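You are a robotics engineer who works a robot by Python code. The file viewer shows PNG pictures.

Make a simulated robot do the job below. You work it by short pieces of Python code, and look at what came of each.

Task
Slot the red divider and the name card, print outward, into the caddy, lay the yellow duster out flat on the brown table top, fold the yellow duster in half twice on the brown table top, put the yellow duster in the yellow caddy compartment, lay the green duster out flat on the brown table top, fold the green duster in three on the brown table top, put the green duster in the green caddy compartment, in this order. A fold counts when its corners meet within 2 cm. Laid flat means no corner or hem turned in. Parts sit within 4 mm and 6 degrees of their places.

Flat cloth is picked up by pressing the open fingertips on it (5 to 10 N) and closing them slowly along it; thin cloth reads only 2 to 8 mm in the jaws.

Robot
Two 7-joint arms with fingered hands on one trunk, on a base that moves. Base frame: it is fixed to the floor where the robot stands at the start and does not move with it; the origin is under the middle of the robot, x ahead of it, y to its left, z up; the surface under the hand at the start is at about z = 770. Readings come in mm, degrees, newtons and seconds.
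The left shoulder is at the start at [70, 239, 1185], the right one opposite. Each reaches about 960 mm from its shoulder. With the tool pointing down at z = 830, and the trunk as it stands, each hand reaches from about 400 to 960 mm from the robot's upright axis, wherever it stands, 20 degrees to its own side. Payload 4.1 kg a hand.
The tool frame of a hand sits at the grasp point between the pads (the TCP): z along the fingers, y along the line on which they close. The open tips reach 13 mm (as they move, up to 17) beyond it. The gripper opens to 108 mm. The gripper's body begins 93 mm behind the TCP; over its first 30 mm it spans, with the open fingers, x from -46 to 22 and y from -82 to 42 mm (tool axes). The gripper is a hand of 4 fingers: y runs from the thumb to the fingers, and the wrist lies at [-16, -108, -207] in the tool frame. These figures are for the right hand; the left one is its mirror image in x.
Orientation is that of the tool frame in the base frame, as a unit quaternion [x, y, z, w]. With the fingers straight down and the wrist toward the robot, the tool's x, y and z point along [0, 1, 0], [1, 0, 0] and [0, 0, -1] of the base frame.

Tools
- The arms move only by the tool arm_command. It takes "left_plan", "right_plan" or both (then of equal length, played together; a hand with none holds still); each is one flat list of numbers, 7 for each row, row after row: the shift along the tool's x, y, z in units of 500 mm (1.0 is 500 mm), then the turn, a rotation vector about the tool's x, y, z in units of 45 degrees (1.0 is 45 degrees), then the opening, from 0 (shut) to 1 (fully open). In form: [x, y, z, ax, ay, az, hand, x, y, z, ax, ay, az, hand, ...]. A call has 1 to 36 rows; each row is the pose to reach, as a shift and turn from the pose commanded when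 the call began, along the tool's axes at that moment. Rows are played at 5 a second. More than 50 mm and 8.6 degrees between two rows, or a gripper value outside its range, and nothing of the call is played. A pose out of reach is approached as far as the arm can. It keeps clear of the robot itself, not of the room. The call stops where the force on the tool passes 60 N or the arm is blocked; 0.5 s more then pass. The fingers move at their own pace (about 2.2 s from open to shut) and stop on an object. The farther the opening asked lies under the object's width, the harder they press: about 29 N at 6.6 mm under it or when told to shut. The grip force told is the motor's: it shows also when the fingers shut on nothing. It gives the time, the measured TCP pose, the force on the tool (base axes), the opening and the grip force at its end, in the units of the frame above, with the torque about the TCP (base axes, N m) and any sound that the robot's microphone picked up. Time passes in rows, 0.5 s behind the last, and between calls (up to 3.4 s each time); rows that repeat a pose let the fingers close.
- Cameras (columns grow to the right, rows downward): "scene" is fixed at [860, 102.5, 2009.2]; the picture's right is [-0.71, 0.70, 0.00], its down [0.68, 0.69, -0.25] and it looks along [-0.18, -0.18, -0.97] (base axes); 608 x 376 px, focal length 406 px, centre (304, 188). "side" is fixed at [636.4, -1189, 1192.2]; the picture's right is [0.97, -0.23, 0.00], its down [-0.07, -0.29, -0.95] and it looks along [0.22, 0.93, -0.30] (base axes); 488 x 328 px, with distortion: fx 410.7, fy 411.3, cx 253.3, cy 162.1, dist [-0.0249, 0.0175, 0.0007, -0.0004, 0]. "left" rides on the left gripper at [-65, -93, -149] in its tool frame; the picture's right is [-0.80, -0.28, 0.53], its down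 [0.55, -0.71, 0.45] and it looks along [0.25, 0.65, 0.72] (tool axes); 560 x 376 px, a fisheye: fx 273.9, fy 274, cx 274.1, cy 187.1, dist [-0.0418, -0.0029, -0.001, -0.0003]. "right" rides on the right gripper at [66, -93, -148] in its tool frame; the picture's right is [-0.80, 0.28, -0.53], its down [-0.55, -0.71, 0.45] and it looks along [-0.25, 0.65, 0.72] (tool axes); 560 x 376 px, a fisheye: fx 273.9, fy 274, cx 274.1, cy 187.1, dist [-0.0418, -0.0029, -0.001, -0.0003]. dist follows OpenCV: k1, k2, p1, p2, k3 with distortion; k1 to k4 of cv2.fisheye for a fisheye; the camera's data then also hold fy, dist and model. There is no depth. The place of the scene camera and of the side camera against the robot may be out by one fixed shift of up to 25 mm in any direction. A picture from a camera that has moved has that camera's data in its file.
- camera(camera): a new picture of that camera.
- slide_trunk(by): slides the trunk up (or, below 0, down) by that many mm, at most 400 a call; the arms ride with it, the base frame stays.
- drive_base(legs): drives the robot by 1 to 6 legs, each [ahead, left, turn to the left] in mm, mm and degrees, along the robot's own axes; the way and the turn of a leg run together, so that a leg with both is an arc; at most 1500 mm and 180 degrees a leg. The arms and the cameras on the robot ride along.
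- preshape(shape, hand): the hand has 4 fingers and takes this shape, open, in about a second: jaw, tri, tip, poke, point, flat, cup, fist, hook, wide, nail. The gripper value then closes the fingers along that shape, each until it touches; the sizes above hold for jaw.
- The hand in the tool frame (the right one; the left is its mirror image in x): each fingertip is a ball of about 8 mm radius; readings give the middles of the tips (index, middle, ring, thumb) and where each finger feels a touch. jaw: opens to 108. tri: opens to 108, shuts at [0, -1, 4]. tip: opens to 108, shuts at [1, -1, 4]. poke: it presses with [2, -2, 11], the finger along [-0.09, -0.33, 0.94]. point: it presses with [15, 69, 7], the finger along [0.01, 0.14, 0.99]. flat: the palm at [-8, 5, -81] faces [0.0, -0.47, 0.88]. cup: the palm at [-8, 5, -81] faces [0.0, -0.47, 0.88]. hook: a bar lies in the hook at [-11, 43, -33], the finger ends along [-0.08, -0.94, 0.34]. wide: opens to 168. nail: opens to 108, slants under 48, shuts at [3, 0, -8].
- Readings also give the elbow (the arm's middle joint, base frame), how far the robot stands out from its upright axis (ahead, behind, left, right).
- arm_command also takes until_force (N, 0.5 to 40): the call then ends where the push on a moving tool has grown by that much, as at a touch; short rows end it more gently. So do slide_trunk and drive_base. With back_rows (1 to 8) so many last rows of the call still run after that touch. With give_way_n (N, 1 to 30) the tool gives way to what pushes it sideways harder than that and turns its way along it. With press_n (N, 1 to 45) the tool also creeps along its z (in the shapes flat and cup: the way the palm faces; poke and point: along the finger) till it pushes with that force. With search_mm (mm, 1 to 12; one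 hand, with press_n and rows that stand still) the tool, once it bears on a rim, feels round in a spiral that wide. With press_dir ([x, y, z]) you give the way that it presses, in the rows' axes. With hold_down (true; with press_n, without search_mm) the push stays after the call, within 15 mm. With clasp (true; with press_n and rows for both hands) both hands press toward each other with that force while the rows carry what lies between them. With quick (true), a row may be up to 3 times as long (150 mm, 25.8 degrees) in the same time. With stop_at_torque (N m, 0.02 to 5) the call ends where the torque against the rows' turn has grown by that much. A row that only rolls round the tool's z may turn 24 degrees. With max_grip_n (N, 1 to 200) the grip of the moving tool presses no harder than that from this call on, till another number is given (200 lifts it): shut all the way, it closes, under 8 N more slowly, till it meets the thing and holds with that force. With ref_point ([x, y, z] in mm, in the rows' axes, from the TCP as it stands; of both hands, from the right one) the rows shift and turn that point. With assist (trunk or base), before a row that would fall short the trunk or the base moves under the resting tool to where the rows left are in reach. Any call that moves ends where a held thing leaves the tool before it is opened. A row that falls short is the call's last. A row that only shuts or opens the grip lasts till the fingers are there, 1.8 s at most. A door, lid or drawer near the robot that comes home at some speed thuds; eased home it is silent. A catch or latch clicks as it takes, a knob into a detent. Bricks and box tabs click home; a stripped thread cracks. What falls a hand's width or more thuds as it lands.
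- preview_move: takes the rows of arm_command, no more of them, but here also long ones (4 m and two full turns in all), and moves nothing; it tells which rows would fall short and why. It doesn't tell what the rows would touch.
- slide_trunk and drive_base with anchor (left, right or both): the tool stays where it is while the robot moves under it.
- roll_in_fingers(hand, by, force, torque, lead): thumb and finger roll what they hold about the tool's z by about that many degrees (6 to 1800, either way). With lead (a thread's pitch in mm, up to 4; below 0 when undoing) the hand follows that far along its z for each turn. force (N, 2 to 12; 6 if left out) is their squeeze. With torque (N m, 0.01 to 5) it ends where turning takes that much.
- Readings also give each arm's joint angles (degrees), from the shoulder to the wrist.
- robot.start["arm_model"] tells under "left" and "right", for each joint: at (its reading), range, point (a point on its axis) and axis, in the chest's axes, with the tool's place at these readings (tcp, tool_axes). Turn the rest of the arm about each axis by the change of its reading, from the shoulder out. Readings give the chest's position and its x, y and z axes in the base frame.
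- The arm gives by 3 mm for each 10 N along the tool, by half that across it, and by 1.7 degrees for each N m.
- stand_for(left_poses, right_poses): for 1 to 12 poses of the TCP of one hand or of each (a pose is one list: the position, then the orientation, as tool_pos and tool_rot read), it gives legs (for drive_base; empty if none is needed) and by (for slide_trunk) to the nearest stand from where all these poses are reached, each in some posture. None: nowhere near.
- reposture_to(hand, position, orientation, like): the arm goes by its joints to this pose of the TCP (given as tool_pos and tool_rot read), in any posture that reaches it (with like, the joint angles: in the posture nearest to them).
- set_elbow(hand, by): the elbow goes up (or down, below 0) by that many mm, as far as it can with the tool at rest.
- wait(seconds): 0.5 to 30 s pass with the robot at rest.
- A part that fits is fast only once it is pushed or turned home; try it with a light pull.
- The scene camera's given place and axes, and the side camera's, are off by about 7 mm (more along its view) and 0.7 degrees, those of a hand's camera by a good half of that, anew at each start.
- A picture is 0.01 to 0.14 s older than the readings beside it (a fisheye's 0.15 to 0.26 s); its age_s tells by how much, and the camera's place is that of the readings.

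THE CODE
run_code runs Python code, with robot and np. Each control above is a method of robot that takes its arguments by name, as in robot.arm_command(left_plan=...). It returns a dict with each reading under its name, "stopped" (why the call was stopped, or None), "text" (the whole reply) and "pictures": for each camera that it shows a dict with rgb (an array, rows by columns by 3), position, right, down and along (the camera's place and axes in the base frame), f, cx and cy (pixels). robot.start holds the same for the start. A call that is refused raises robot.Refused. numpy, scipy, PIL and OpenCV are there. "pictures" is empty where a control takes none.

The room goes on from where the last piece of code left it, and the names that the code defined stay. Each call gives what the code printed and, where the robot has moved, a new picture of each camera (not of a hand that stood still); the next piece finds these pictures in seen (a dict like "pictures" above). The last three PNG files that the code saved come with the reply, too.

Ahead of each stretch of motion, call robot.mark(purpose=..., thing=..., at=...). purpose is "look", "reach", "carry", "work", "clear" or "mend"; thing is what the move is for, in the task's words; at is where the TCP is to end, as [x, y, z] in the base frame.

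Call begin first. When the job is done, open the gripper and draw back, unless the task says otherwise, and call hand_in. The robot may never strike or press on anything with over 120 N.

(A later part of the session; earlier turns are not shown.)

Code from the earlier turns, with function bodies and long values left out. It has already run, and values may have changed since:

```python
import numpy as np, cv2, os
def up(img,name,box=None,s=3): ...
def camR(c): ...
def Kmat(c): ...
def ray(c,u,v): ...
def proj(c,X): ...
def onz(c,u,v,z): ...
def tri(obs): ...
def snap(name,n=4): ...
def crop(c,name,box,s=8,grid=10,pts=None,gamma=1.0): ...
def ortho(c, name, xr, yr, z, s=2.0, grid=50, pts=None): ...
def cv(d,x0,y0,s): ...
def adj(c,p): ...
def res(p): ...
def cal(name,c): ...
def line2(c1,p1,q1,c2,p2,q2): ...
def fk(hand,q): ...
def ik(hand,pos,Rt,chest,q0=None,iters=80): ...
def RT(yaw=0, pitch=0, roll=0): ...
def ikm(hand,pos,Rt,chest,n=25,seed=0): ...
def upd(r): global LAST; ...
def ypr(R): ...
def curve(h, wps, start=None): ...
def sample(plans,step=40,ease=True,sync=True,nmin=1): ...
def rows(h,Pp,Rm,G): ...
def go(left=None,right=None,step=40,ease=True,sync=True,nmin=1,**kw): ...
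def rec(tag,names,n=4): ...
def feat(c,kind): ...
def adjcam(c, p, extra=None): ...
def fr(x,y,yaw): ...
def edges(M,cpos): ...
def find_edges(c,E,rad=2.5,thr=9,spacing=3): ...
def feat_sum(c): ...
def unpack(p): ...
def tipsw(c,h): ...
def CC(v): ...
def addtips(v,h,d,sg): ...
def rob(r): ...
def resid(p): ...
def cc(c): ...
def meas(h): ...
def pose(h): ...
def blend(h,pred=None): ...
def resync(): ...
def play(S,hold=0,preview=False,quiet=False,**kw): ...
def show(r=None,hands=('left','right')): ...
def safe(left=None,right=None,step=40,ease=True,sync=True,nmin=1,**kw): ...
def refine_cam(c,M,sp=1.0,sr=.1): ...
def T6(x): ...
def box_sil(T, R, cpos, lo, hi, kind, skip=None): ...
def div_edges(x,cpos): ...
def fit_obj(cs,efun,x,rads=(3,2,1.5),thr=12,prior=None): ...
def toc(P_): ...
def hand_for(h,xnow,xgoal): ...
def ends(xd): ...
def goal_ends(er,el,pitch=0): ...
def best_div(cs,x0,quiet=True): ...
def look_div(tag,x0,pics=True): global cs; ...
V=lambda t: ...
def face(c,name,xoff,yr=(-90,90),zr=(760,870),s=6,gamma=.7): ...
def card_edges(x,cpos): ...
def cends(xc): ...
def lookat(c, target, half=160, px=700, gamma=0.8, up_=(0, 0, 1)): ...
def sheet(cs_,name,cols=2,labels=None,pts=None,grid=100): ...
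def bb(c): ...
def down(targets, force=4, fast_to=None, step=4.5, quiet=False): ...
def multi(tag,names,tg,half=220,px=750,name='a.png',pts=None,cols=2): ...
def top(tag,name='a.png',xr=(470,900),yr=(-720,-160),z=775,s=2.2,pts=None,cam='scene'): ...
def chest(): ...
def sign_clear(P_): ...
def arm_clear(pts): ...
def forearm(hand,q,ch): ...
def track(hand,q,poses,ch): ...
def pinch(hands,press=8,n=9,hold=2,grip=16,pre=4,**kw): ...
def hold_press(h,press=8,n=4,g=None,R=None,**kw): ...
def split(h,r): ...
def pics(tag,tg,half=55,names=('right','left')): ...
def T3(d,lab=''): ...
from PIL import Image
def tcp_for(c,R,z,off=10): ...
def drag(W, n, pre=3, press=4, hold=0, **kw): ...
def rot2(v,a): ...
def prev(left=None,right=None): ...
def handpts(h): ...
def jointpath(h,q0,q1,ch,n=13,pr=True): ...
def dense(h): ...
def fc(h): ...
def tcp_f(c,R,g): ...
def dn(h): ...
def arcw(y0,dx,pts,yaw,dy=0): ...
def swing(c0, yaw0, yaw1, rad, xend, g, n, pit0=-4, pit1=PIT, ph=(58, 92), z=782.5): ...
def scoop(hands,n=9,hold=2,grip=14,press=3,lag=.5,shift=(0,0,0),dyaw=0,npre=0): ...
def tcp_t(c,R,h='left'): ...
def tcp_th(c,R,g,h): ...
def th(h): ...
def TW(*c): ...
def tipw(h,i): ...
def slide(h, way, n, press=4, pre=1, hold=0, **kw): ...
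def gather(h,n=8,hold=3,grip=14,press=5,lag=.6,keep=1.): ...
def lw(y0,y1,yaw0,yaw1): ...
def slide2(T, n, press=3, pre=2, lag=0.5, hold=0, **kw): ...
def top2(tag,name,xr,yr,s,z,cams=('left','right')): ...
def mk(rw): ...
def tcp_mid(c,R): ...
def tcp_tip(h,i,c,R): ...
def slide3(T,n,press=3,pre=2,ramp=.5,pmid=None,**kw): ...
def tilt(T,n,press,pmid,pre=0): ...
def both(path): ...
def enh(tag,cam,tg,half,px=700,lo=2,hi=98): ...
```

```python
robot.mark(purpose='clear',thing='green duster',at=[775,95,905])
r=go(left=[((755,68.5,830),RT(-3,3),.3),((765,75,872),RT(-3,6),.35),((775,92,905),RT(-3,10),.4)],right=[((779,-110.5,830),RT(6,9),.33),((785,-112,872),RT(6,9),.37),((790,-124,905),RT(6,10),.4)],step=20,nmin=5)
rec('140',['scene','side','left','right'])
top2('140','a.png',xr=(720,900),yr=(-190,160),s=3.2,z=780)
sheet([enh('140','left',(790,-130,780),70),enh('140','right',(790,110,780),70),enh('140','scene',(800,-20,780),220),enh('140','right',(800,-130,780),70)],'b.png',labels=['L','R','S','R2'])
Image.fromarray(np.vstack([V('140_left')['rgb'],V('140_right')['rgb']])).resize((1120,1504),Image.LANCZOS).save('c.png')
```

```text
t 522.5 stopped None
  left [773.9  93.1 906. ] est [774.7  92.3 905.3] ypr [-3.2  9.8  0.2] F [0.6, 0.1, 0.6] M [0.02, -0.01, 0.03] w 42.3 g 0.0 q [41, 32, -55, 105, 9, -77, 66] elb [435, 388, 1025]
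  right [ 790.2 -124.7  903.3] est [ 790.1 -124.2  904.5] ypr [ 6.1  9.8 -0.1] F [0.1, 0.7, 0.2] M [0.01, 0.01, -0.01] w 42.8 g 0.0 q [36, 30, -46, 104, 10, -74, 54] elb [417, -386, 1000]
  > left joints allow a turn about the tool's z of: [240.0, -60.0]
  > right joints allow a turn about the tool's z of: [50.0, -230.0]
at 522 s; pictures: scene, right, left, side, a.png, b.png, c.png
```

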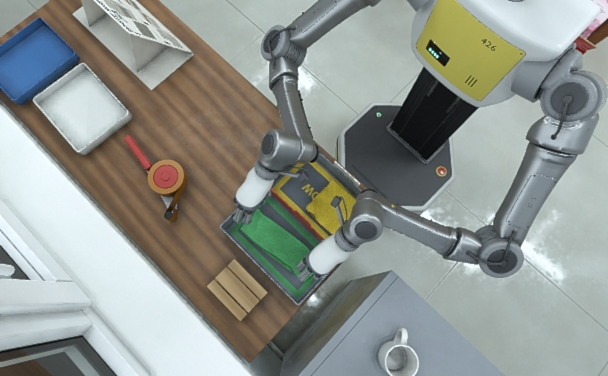

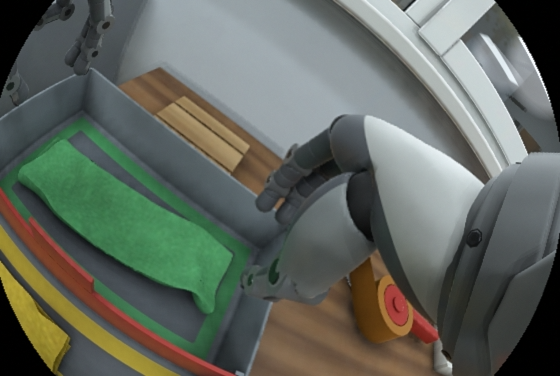

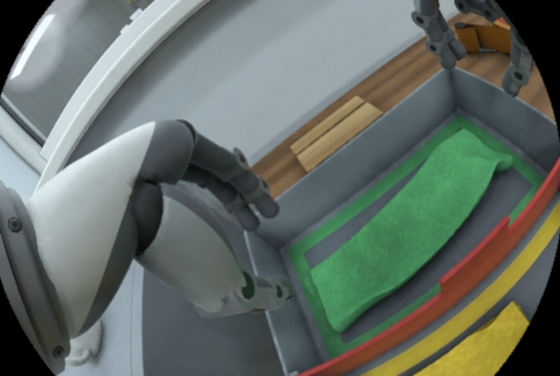

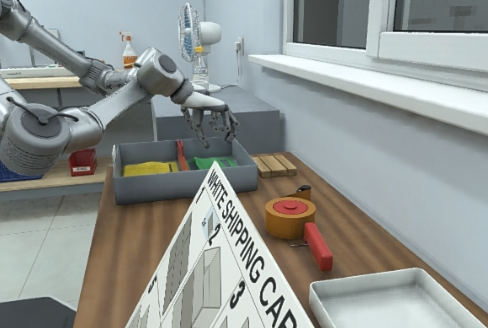

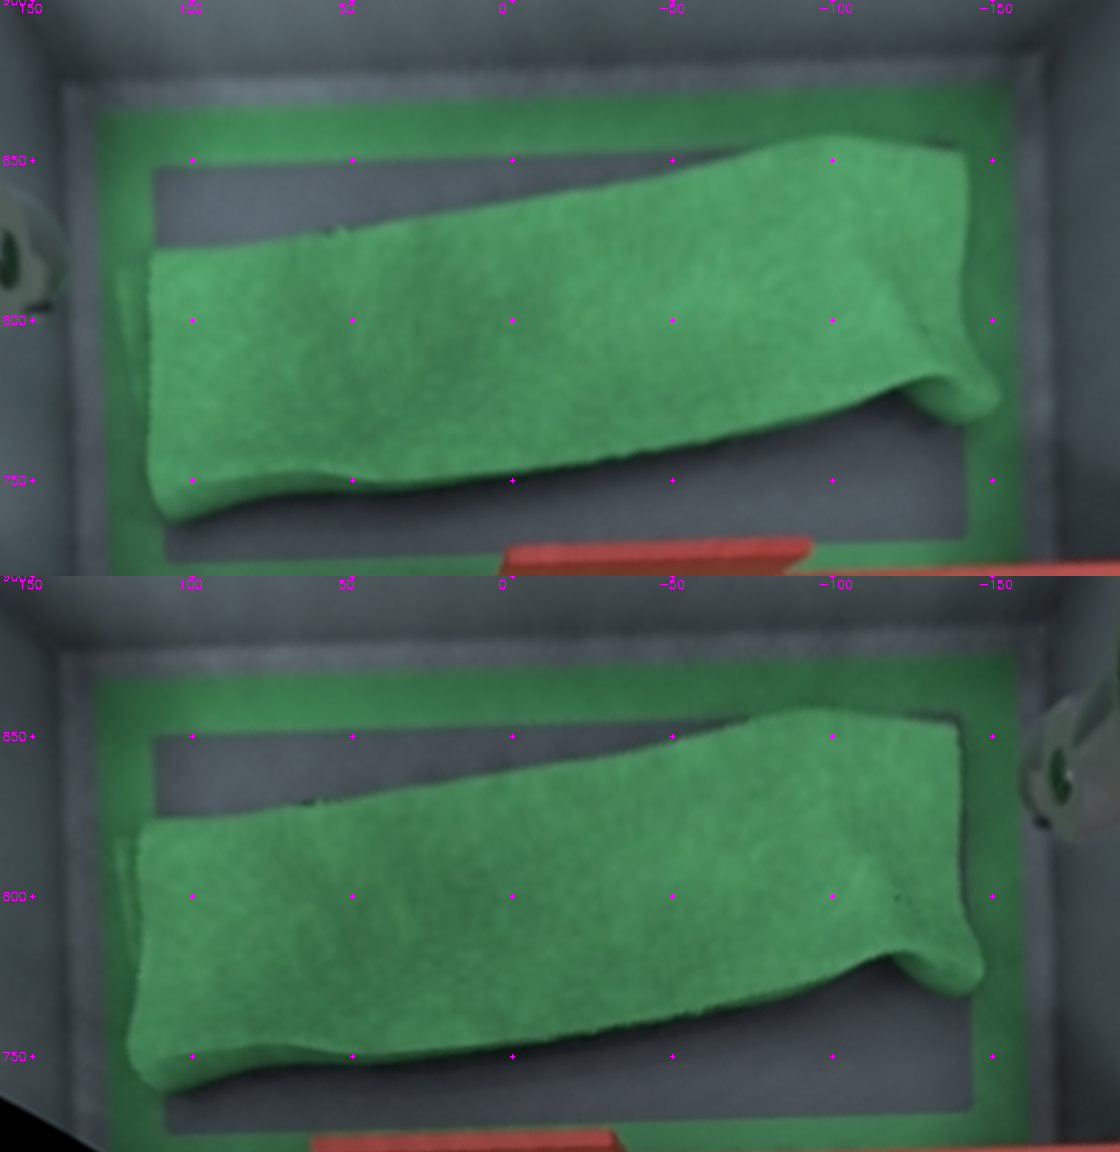

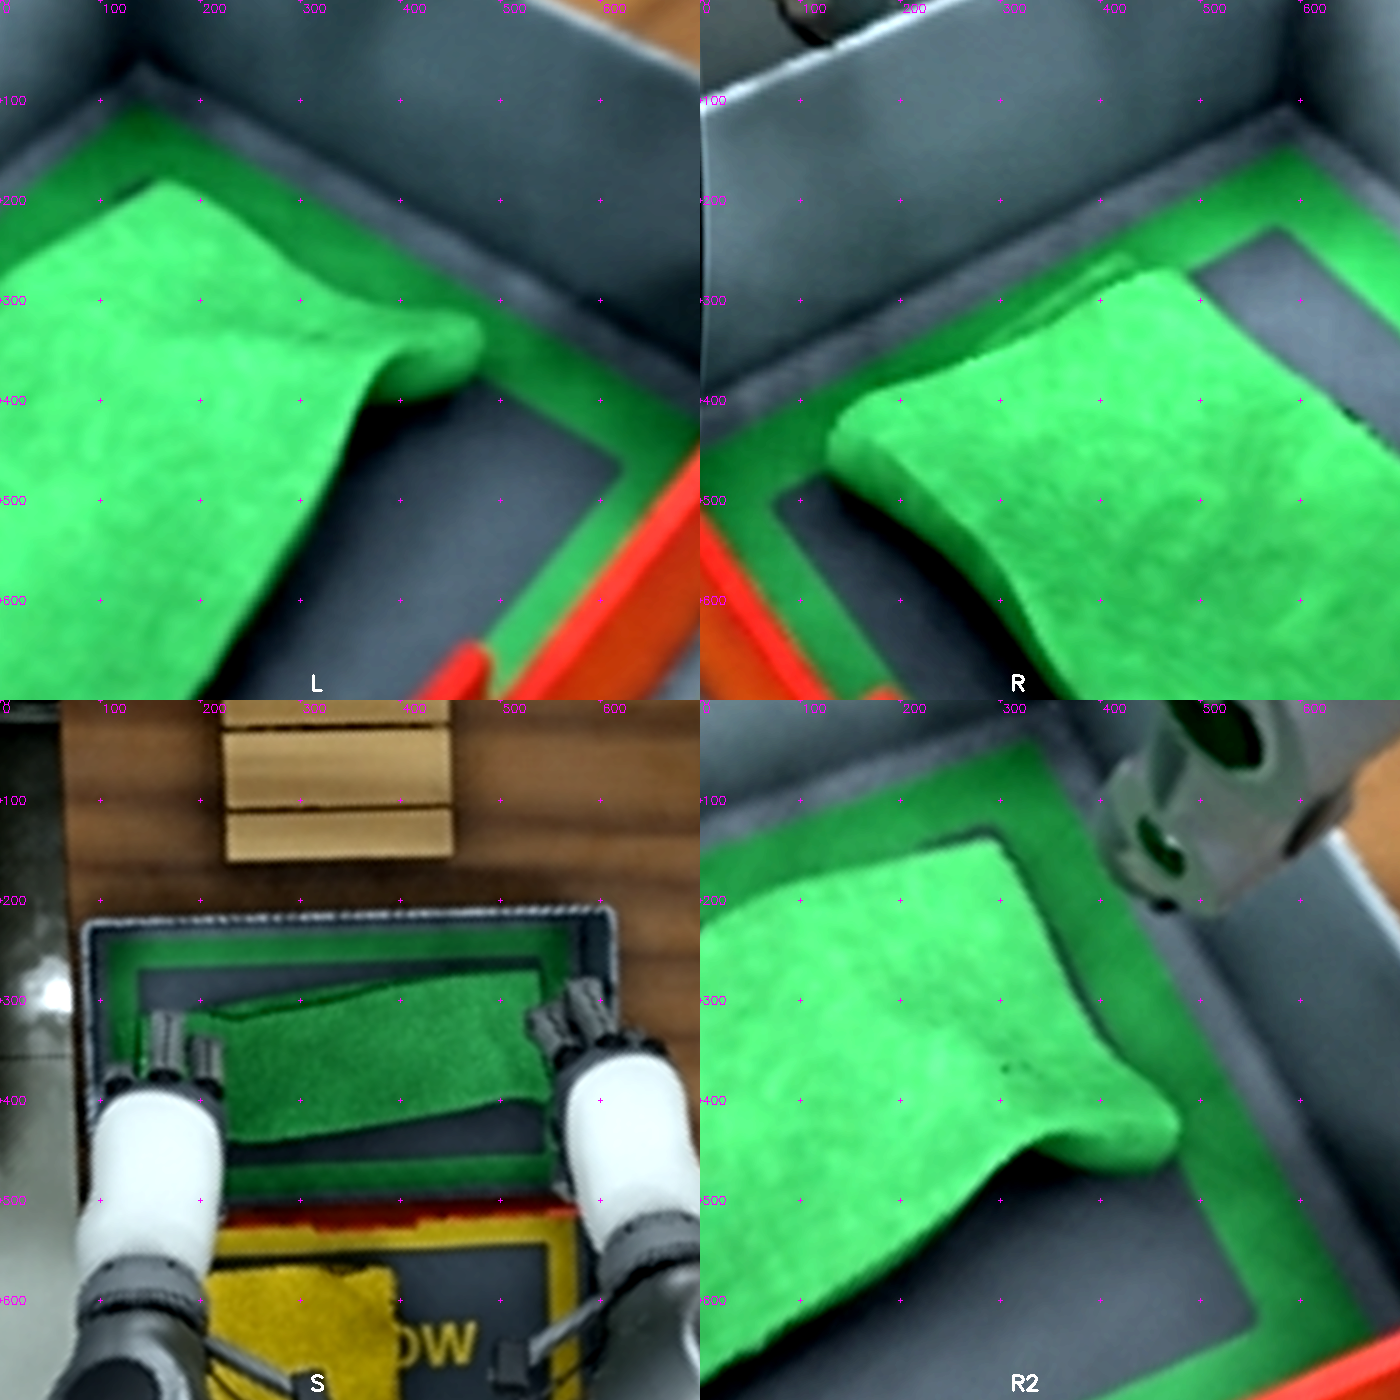

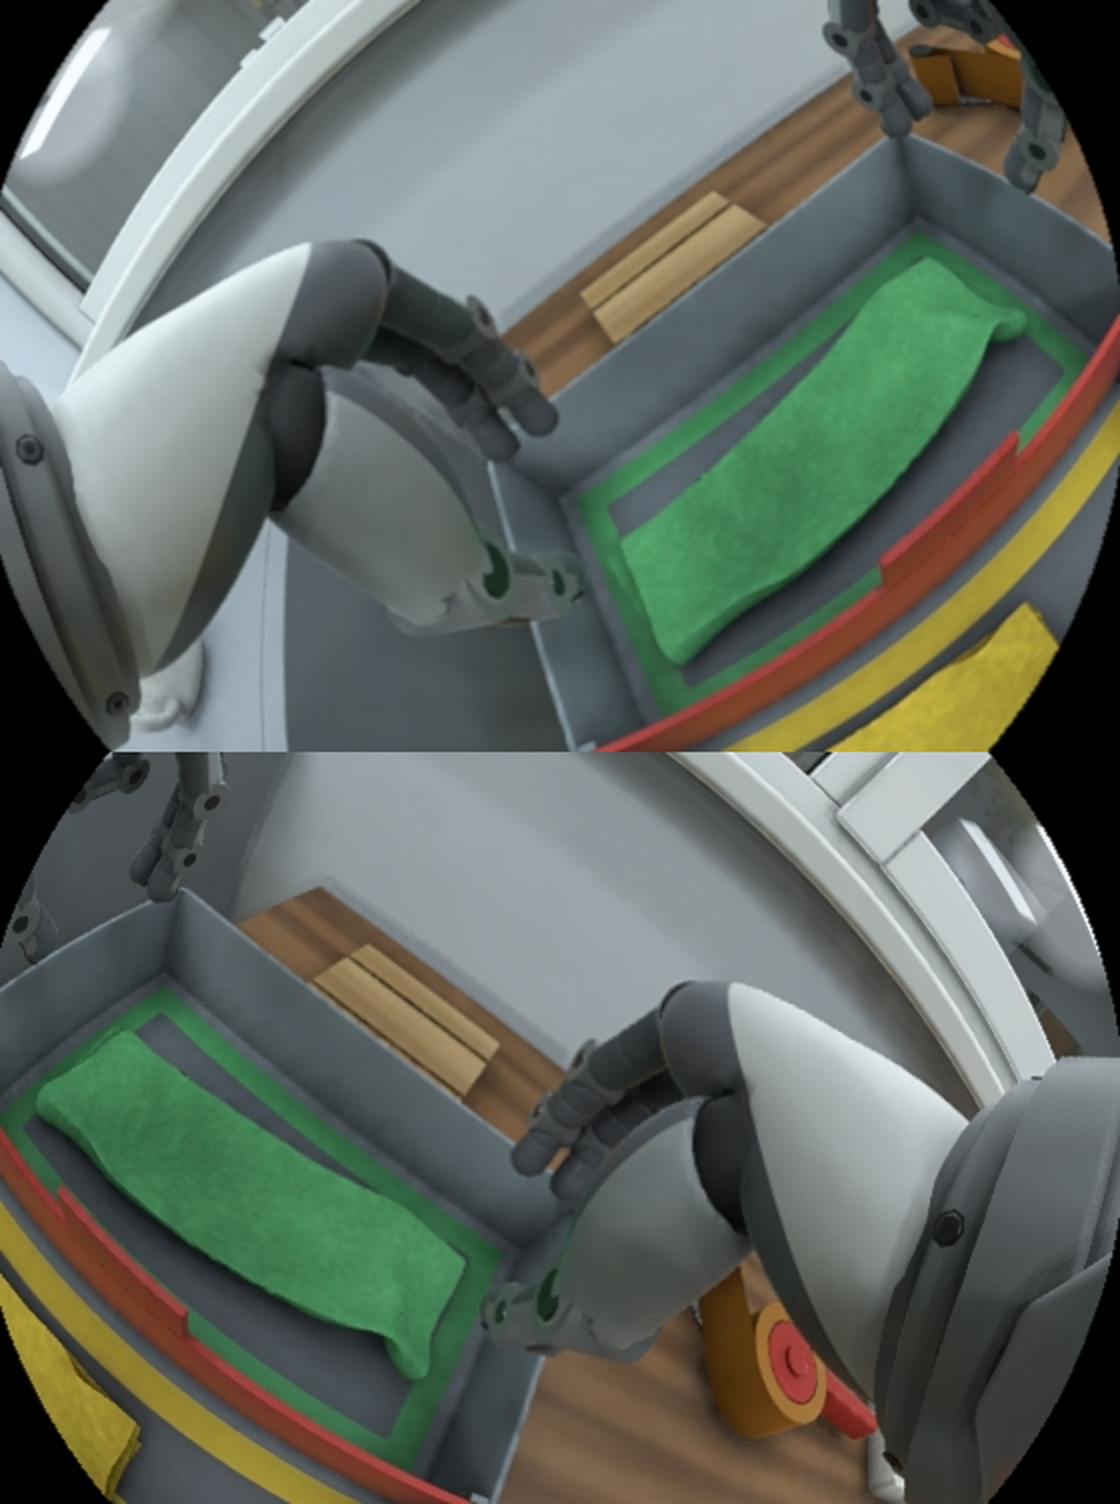

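```python
rec('141',['scene','side','left','right'],n=12)
from scipy import ndimage as ndi
cl,cr=V('141_left'),V('141_right')
print(cl['position'],cr['position'])
xs=np.arange(880,720,-.7); ys=np.arange(140,-170,-.7)
X,Y=np.meshgrid(xs,ys,indexing='ij')
def samp(c,z):
    q=proj(c,np.c_[X.ravel(),Y.ravel(),np.full(X.size,z)]).astype(np.float32)
    g=c['rgb'].astype(np.float32)[...,1]
    im=cv2.remap(g,q[:,0].reshape(X.shape),q[:,1].reshape(X.shape),cv2.INTER_CUBIC)
    hp=ndi.gaussian_filter(im,1.2)-ndi.gaussian_filter(im,5)
    return np.clip(hp,-3,3)
zs=np.arange(770,815,1.);sc=[]
for z in zs:
    a,b=samp(cl,z),samp(cr,z); s=9
    sc.append(ndi.gaussian_filter(a*b,s)/np.sqrt(ndi.gaussian_filter(a*a,s)*ndi.gaussian_filter(b*b,s)+1e-6))
sc=np.array(sc); Z=zs[sc.argmax(0)]; Q=sc.max(0)
for x in range(850,735,-10):
    i=np.argmin(abs(xs-x)); print(x,' '.join(('%3d'%(Z[i,np.argmin(abs(ys-y))]-776) if Q[i,np.argmin(abs(ys-y))]>.5 else '  .') for y in range(110,-151,-10)))
print('   ',' '.join('%3d'%(y//10) for y in range(110,-151,-10)))
sheet([enh('141','left',(785,-125,785),45),enh('141','right',(785,-125,785),45),enh('141','scene',(790,-120,785),60),enh('141','side',(790,-60,800),110)],'b.png',labels=['L','R','S','side'])
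```

```text
[ 657.78104428   27.18263868 1031.60558508] [ 666.27838735  -74.73220922 1041.54855169]
850   3  -6  -6  -6  -6  -6  -6  -4  -4  -3  -2  -2   0   0   2   8  16   .  19  17  13  11  10   8   8  10   .
840   3  -6  -5   0  -6  -2   2   5   1   3   7   9  11  10   9  12  12  11  31  18  16  16  15  12  10  10   .
830   4   4   6   9  -6   7  13  15  15  -5  17  18  18  20  12  13  14  13  37  35  18  17  15  13  10  10   5
820   8   6   8  14  14  15  17  25  20  18  18  17  21  33  11  12  13  13  13  17  19  17  14  10   8   8   4
810  12  12  11  12  29  15  17  35  38  38  38  38  38  10  11  11  12  12  12  16  19  18  14  11   7   6   5
800  11  13  17  30  37  38  15  38  10   .   .   .   8  10  10   9  10  11  11  12  18  18  15  12   8   7   5
790  10  12   .   .   8   .   .   .   8   8   8   7   8   8   9   9  10  11  12  12  15  19  18  15  10   8   6
780  11  12  10   .   7   6   6   8   9   .   .   .   8   9  10  10  11  14  15  16  17  21  21  18   .  10   .
770  13  13  11   .   7   6   .   .   .   .   .   .  12  11  12  12  14  16  18  19  20  27  24   3   1  -1   .
760  15  16  14  -6  -4   7  -6  -6  -6  -6  -5  15  15  14  14  15  18  34  36  35  33  31   9   1   0   0  -1
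750  17  19   .   .  -5   8   2  -2  19  19  16  17  19  20  34  36  38  38  38  36  31  23  -5  -6   0   0   0
740  15  16  18  27  34   8  10  15  22  32  25  32  34  38  38  38  38  38  38  38  33  17  -5  -6  -4   0   0
     11  10   9   8   7   6   5   4   3   2   1   0  -1  -2  -3  -4  -5  -6  -7  -8  -9 -10 -11 -12 -13 -14 -15
at 522 s; pictures: b.png
```

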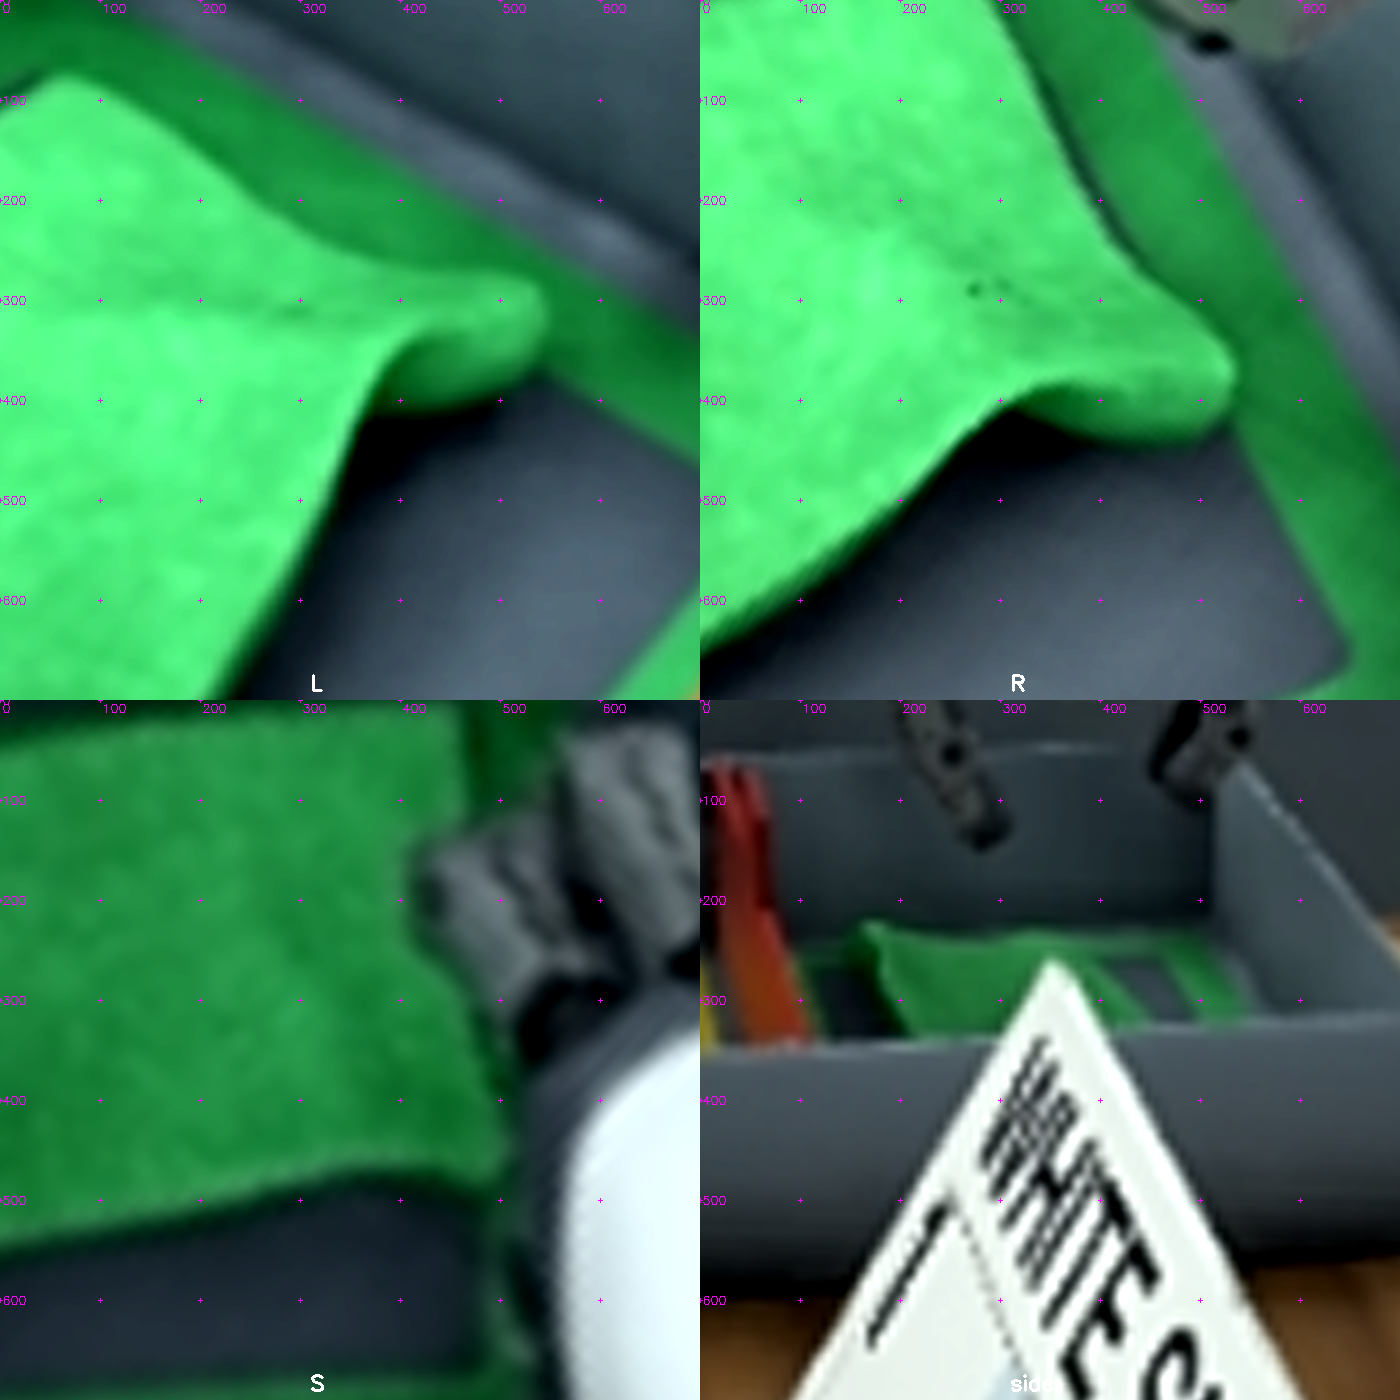

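```python
sheet([enh('141','left',(785,115,782),55),enh('141','right',(800,115,782),45),enh('141','right',(840,-135,782),40),enh('141','left',(840,-135,782),40)],'a.png',labels=['L','R','R','L'])
multi('141',['scene','side','left','right'],(640,-20,800),half=230,px=700,name='b.png')
```

```text
at 522 s; pictures: a.png, b.png
```

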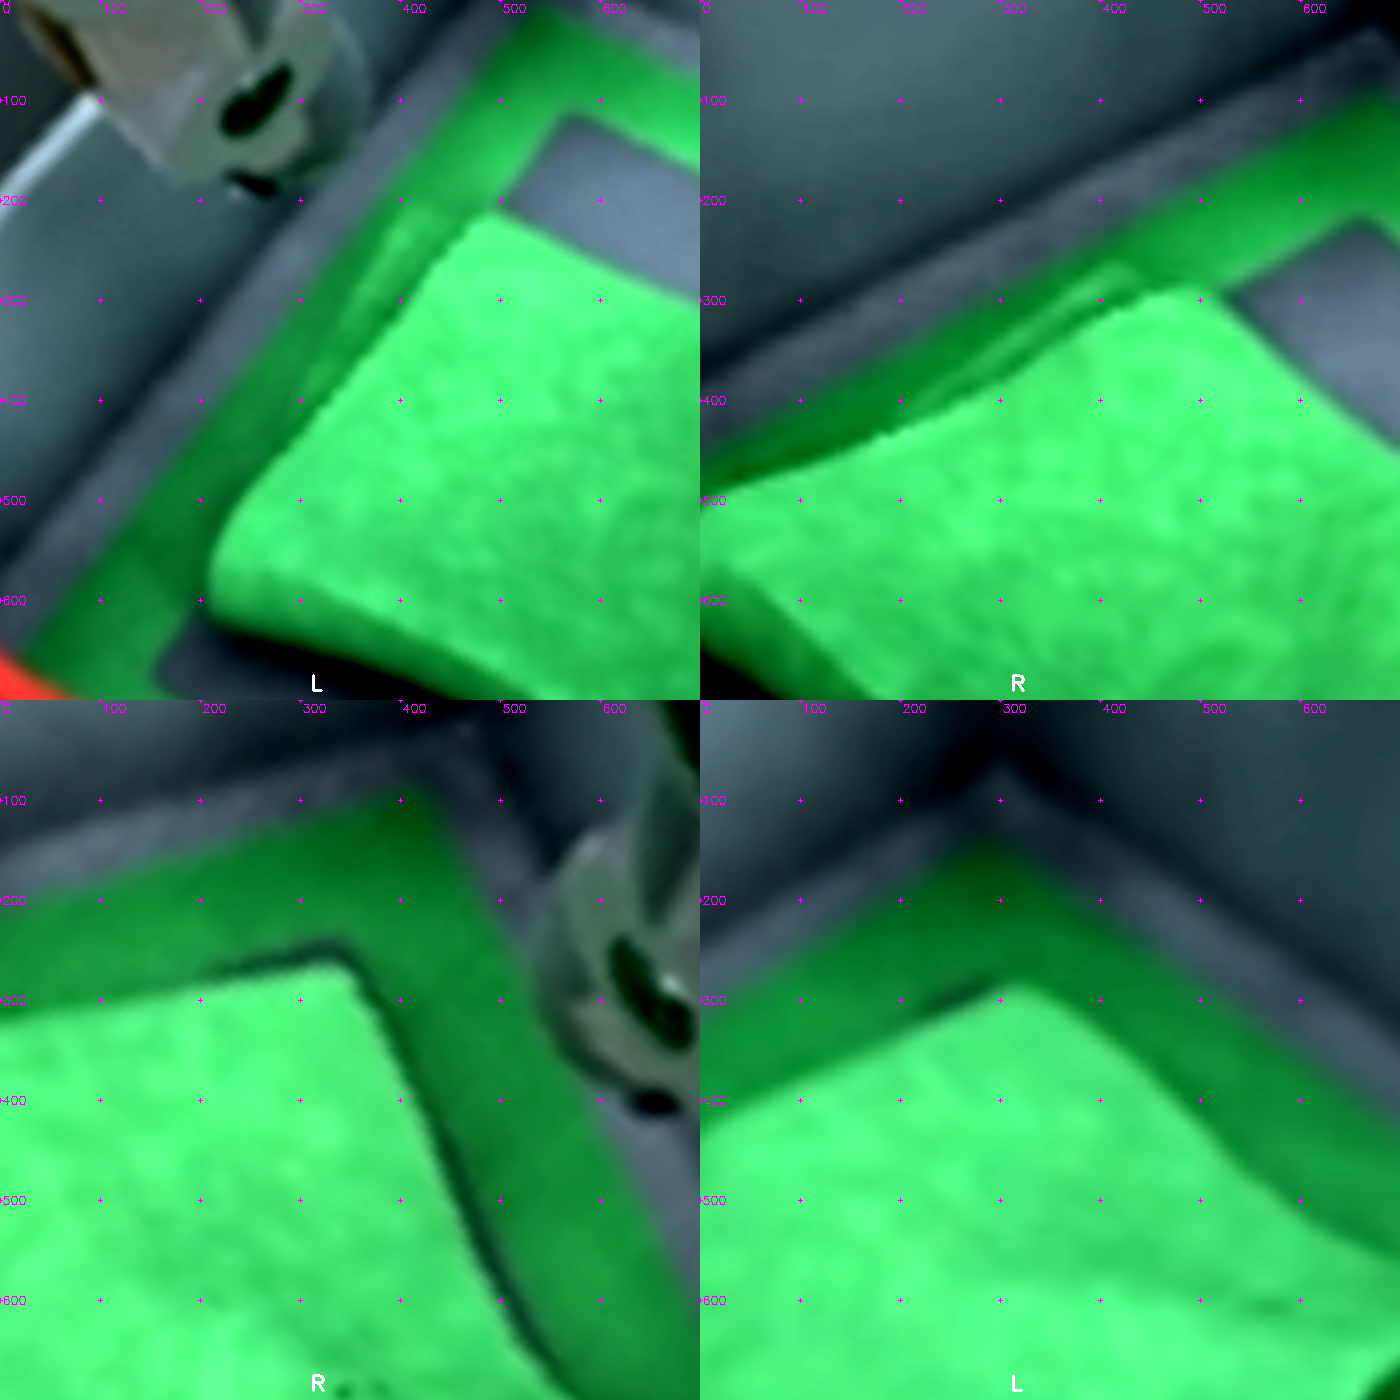

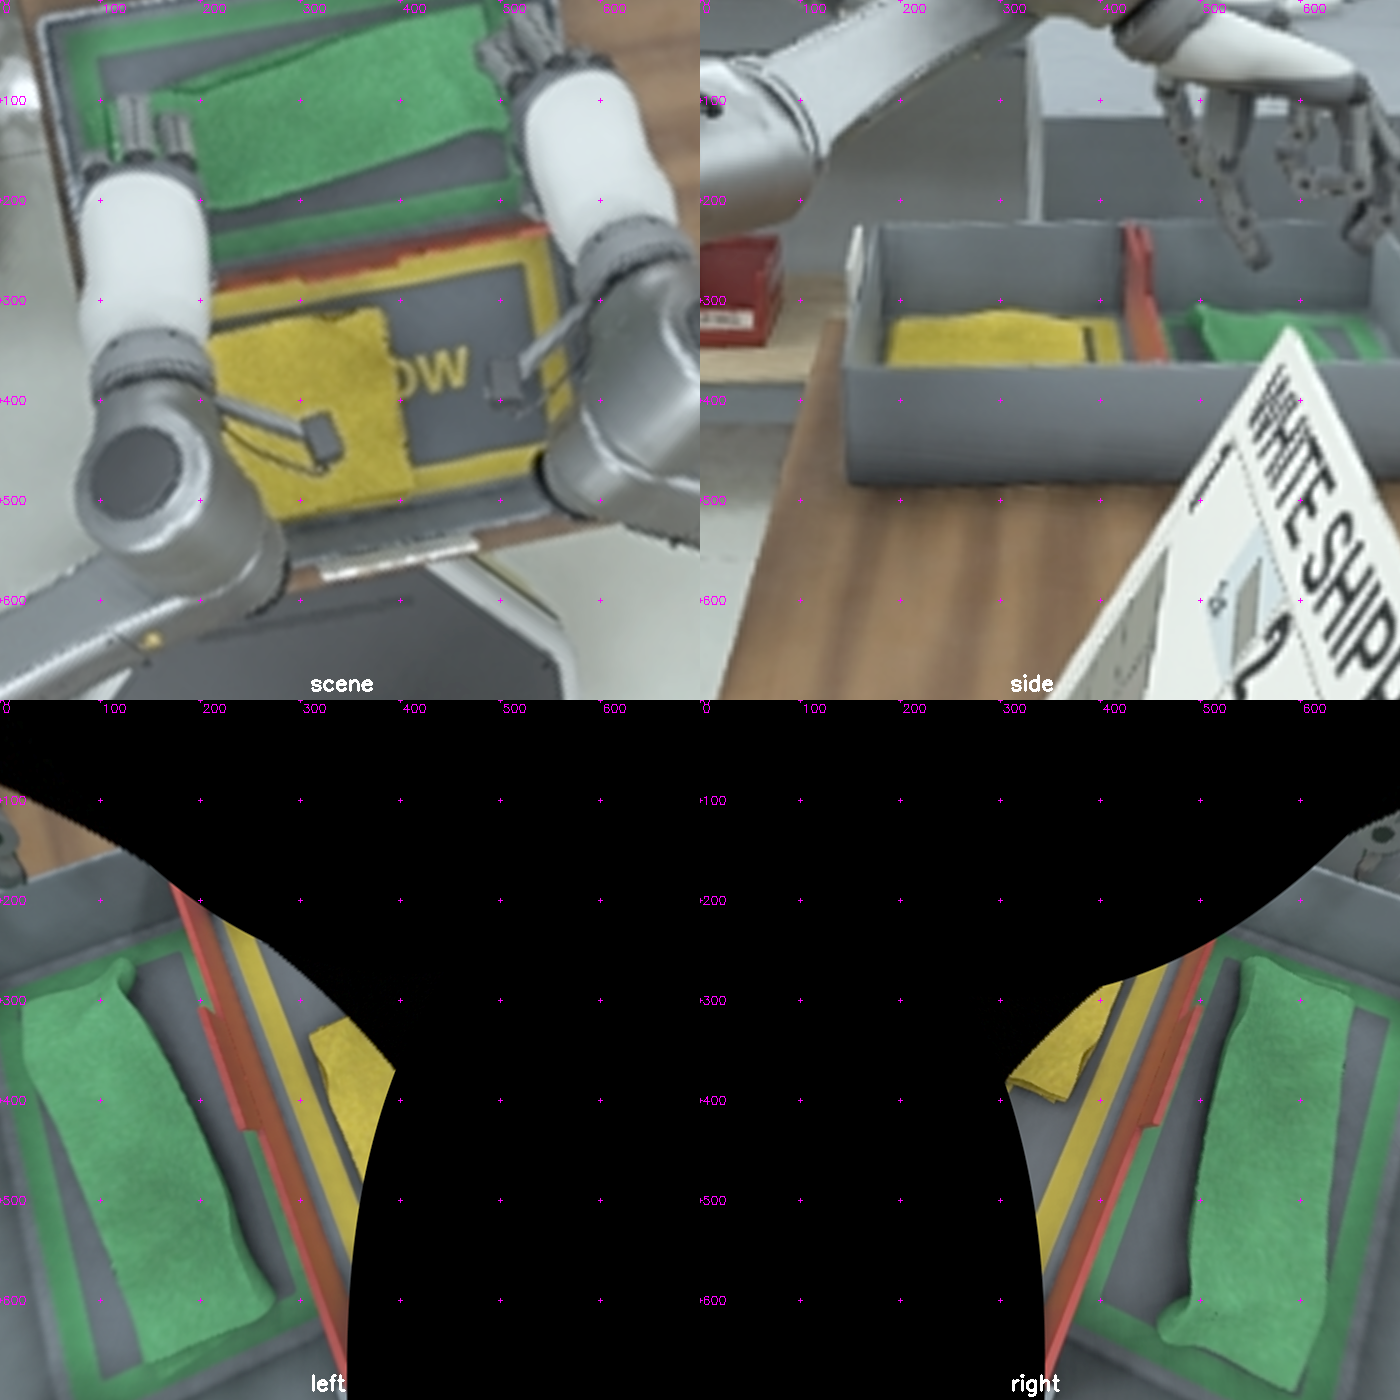

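```python
enh('141','left',(785,115,782),55); enh('141','right',(800,115,782),45)
a=T3({'141_left':(485,208),'141_right':(500,286)},'top L'); b=T3({'141_left':(412,203),'141_right':(420,258)},'bottom L'); print(np.linalg.norm(a-b))
enh('141','right',(840,-135,782),40); enh('141','left',(840,-135,782),40)
T3({'141_left':(312,280),'141_right':(345,262)},'top R')
print({k:v for k,v in robot.start.items() if 'tool_pos' in k or 'tool_rot' in k})
multi('141',['scene','side'],(800,300,900),half=350,px=700,name='a.png')
WL=[((740,110,950),RT(-3,14),.7),((640,150,990),RT(-3,20),1)]; WR=[((750,-150,950),RT(6,14),.7),((640,-210,990),RT(6,20),1)]
S=sample({'left':WL,'right':WR},35,True,True,1); play(S,preview=True)
```

```text
top L [821.9 112.8 781.4] [[2, -5], [-4, 6]]
bottom L [816.8 123.9 780.1] [[3, -6], [-5, 7]]
12.20239932019525
top R [ 850.4 -138.1  783.9] [[-2, -2], [1, 2]]
{'left_tool_pos': [471.9, 417.0, 1107.7], 'left_tool_rot': [0.707, 0.707, 0.0, 0.0], 'right_tool_pos': [486.3, -442.4, 1077.8], 'right_tool_rot': [0.706, 0.708, -0.001, -0.001]}
preview: 7 rows; every row is in reach
at 522 s; pictures: scene, side, a.png
```

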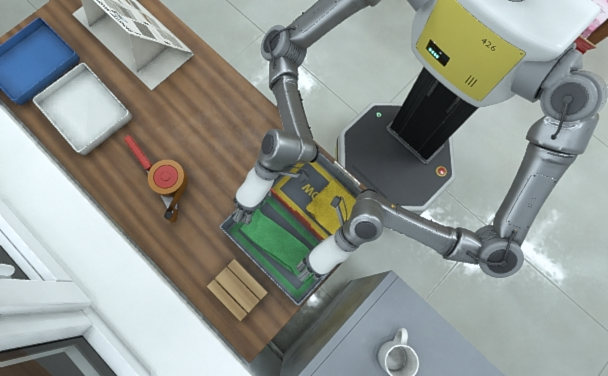

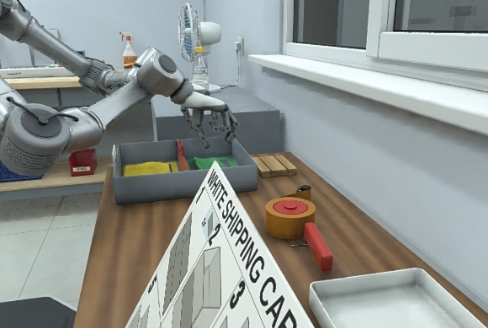

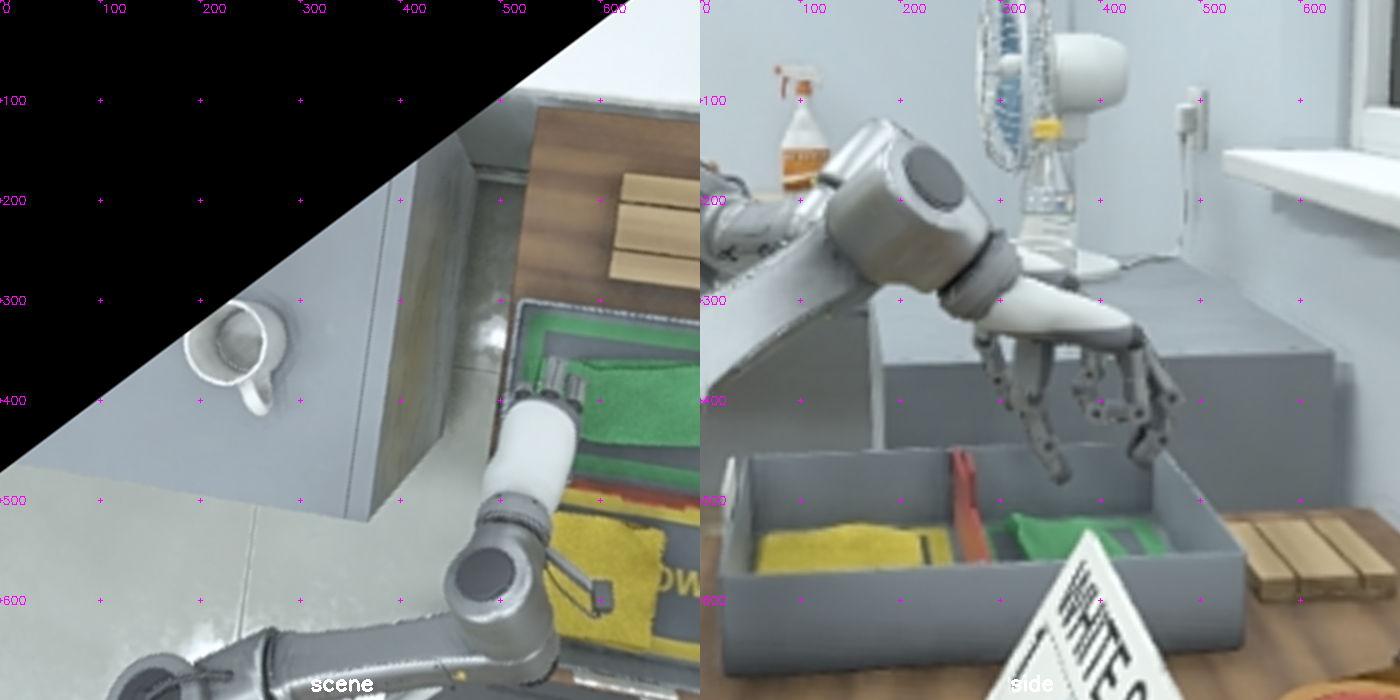

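```python
robot.mark(purpose='clear',thing='green duster',at=[640,150,990])
r=go(left=WL,right=WR,step=25,nmin=8)
rec('142',['scene','side','left','right'],n=10)
top('142','a.png',xr=(480,920),yr=(-220,190),z=780,s=2.6,cam='scene')
multi('142',['scene','side','left','right'],(680,-20,800),half=230,px=750,name='b.png')
Image.fromarray(np.vstack([V('142_left')['rgb'],V('142_right')['rgb']])).resize((1120,1504),Image.LANCZOS).save('c.png')
```

```text
t 524.8 stopped None
  left [640.6 151.3 989.4] est [640.2 150.4 989.8] ypr [-2.6 20.1 -0.3] F [-0.1, -0.2, 0.0] M [0.0, 0.01, -0.02] w 90.5 g 0.1 q [29, 44, -54, 138, -4, -90, 70] elb [362, 472, 1018]
  right [ 639.6 -209.5  991.8] est [ 639.9 -209.8  990.5] ypr [ 6.  20.1  0.1] F [-0.4, 0.1, 0.1] M [0.0, 0.03, -0.02] w 91.9 g 0.1 q [17, 46, -39, 140, 2, -81, 57] elb [299, -496, 1006]
  > left joints allow a turn about the tool's z of: [320.0, -60.0]
  > right joints allow a turn about the tool's z of: [70.0, -310.0]
at 525 s; pictures: scene, right, left, side, a.png, b.png, c.png
```

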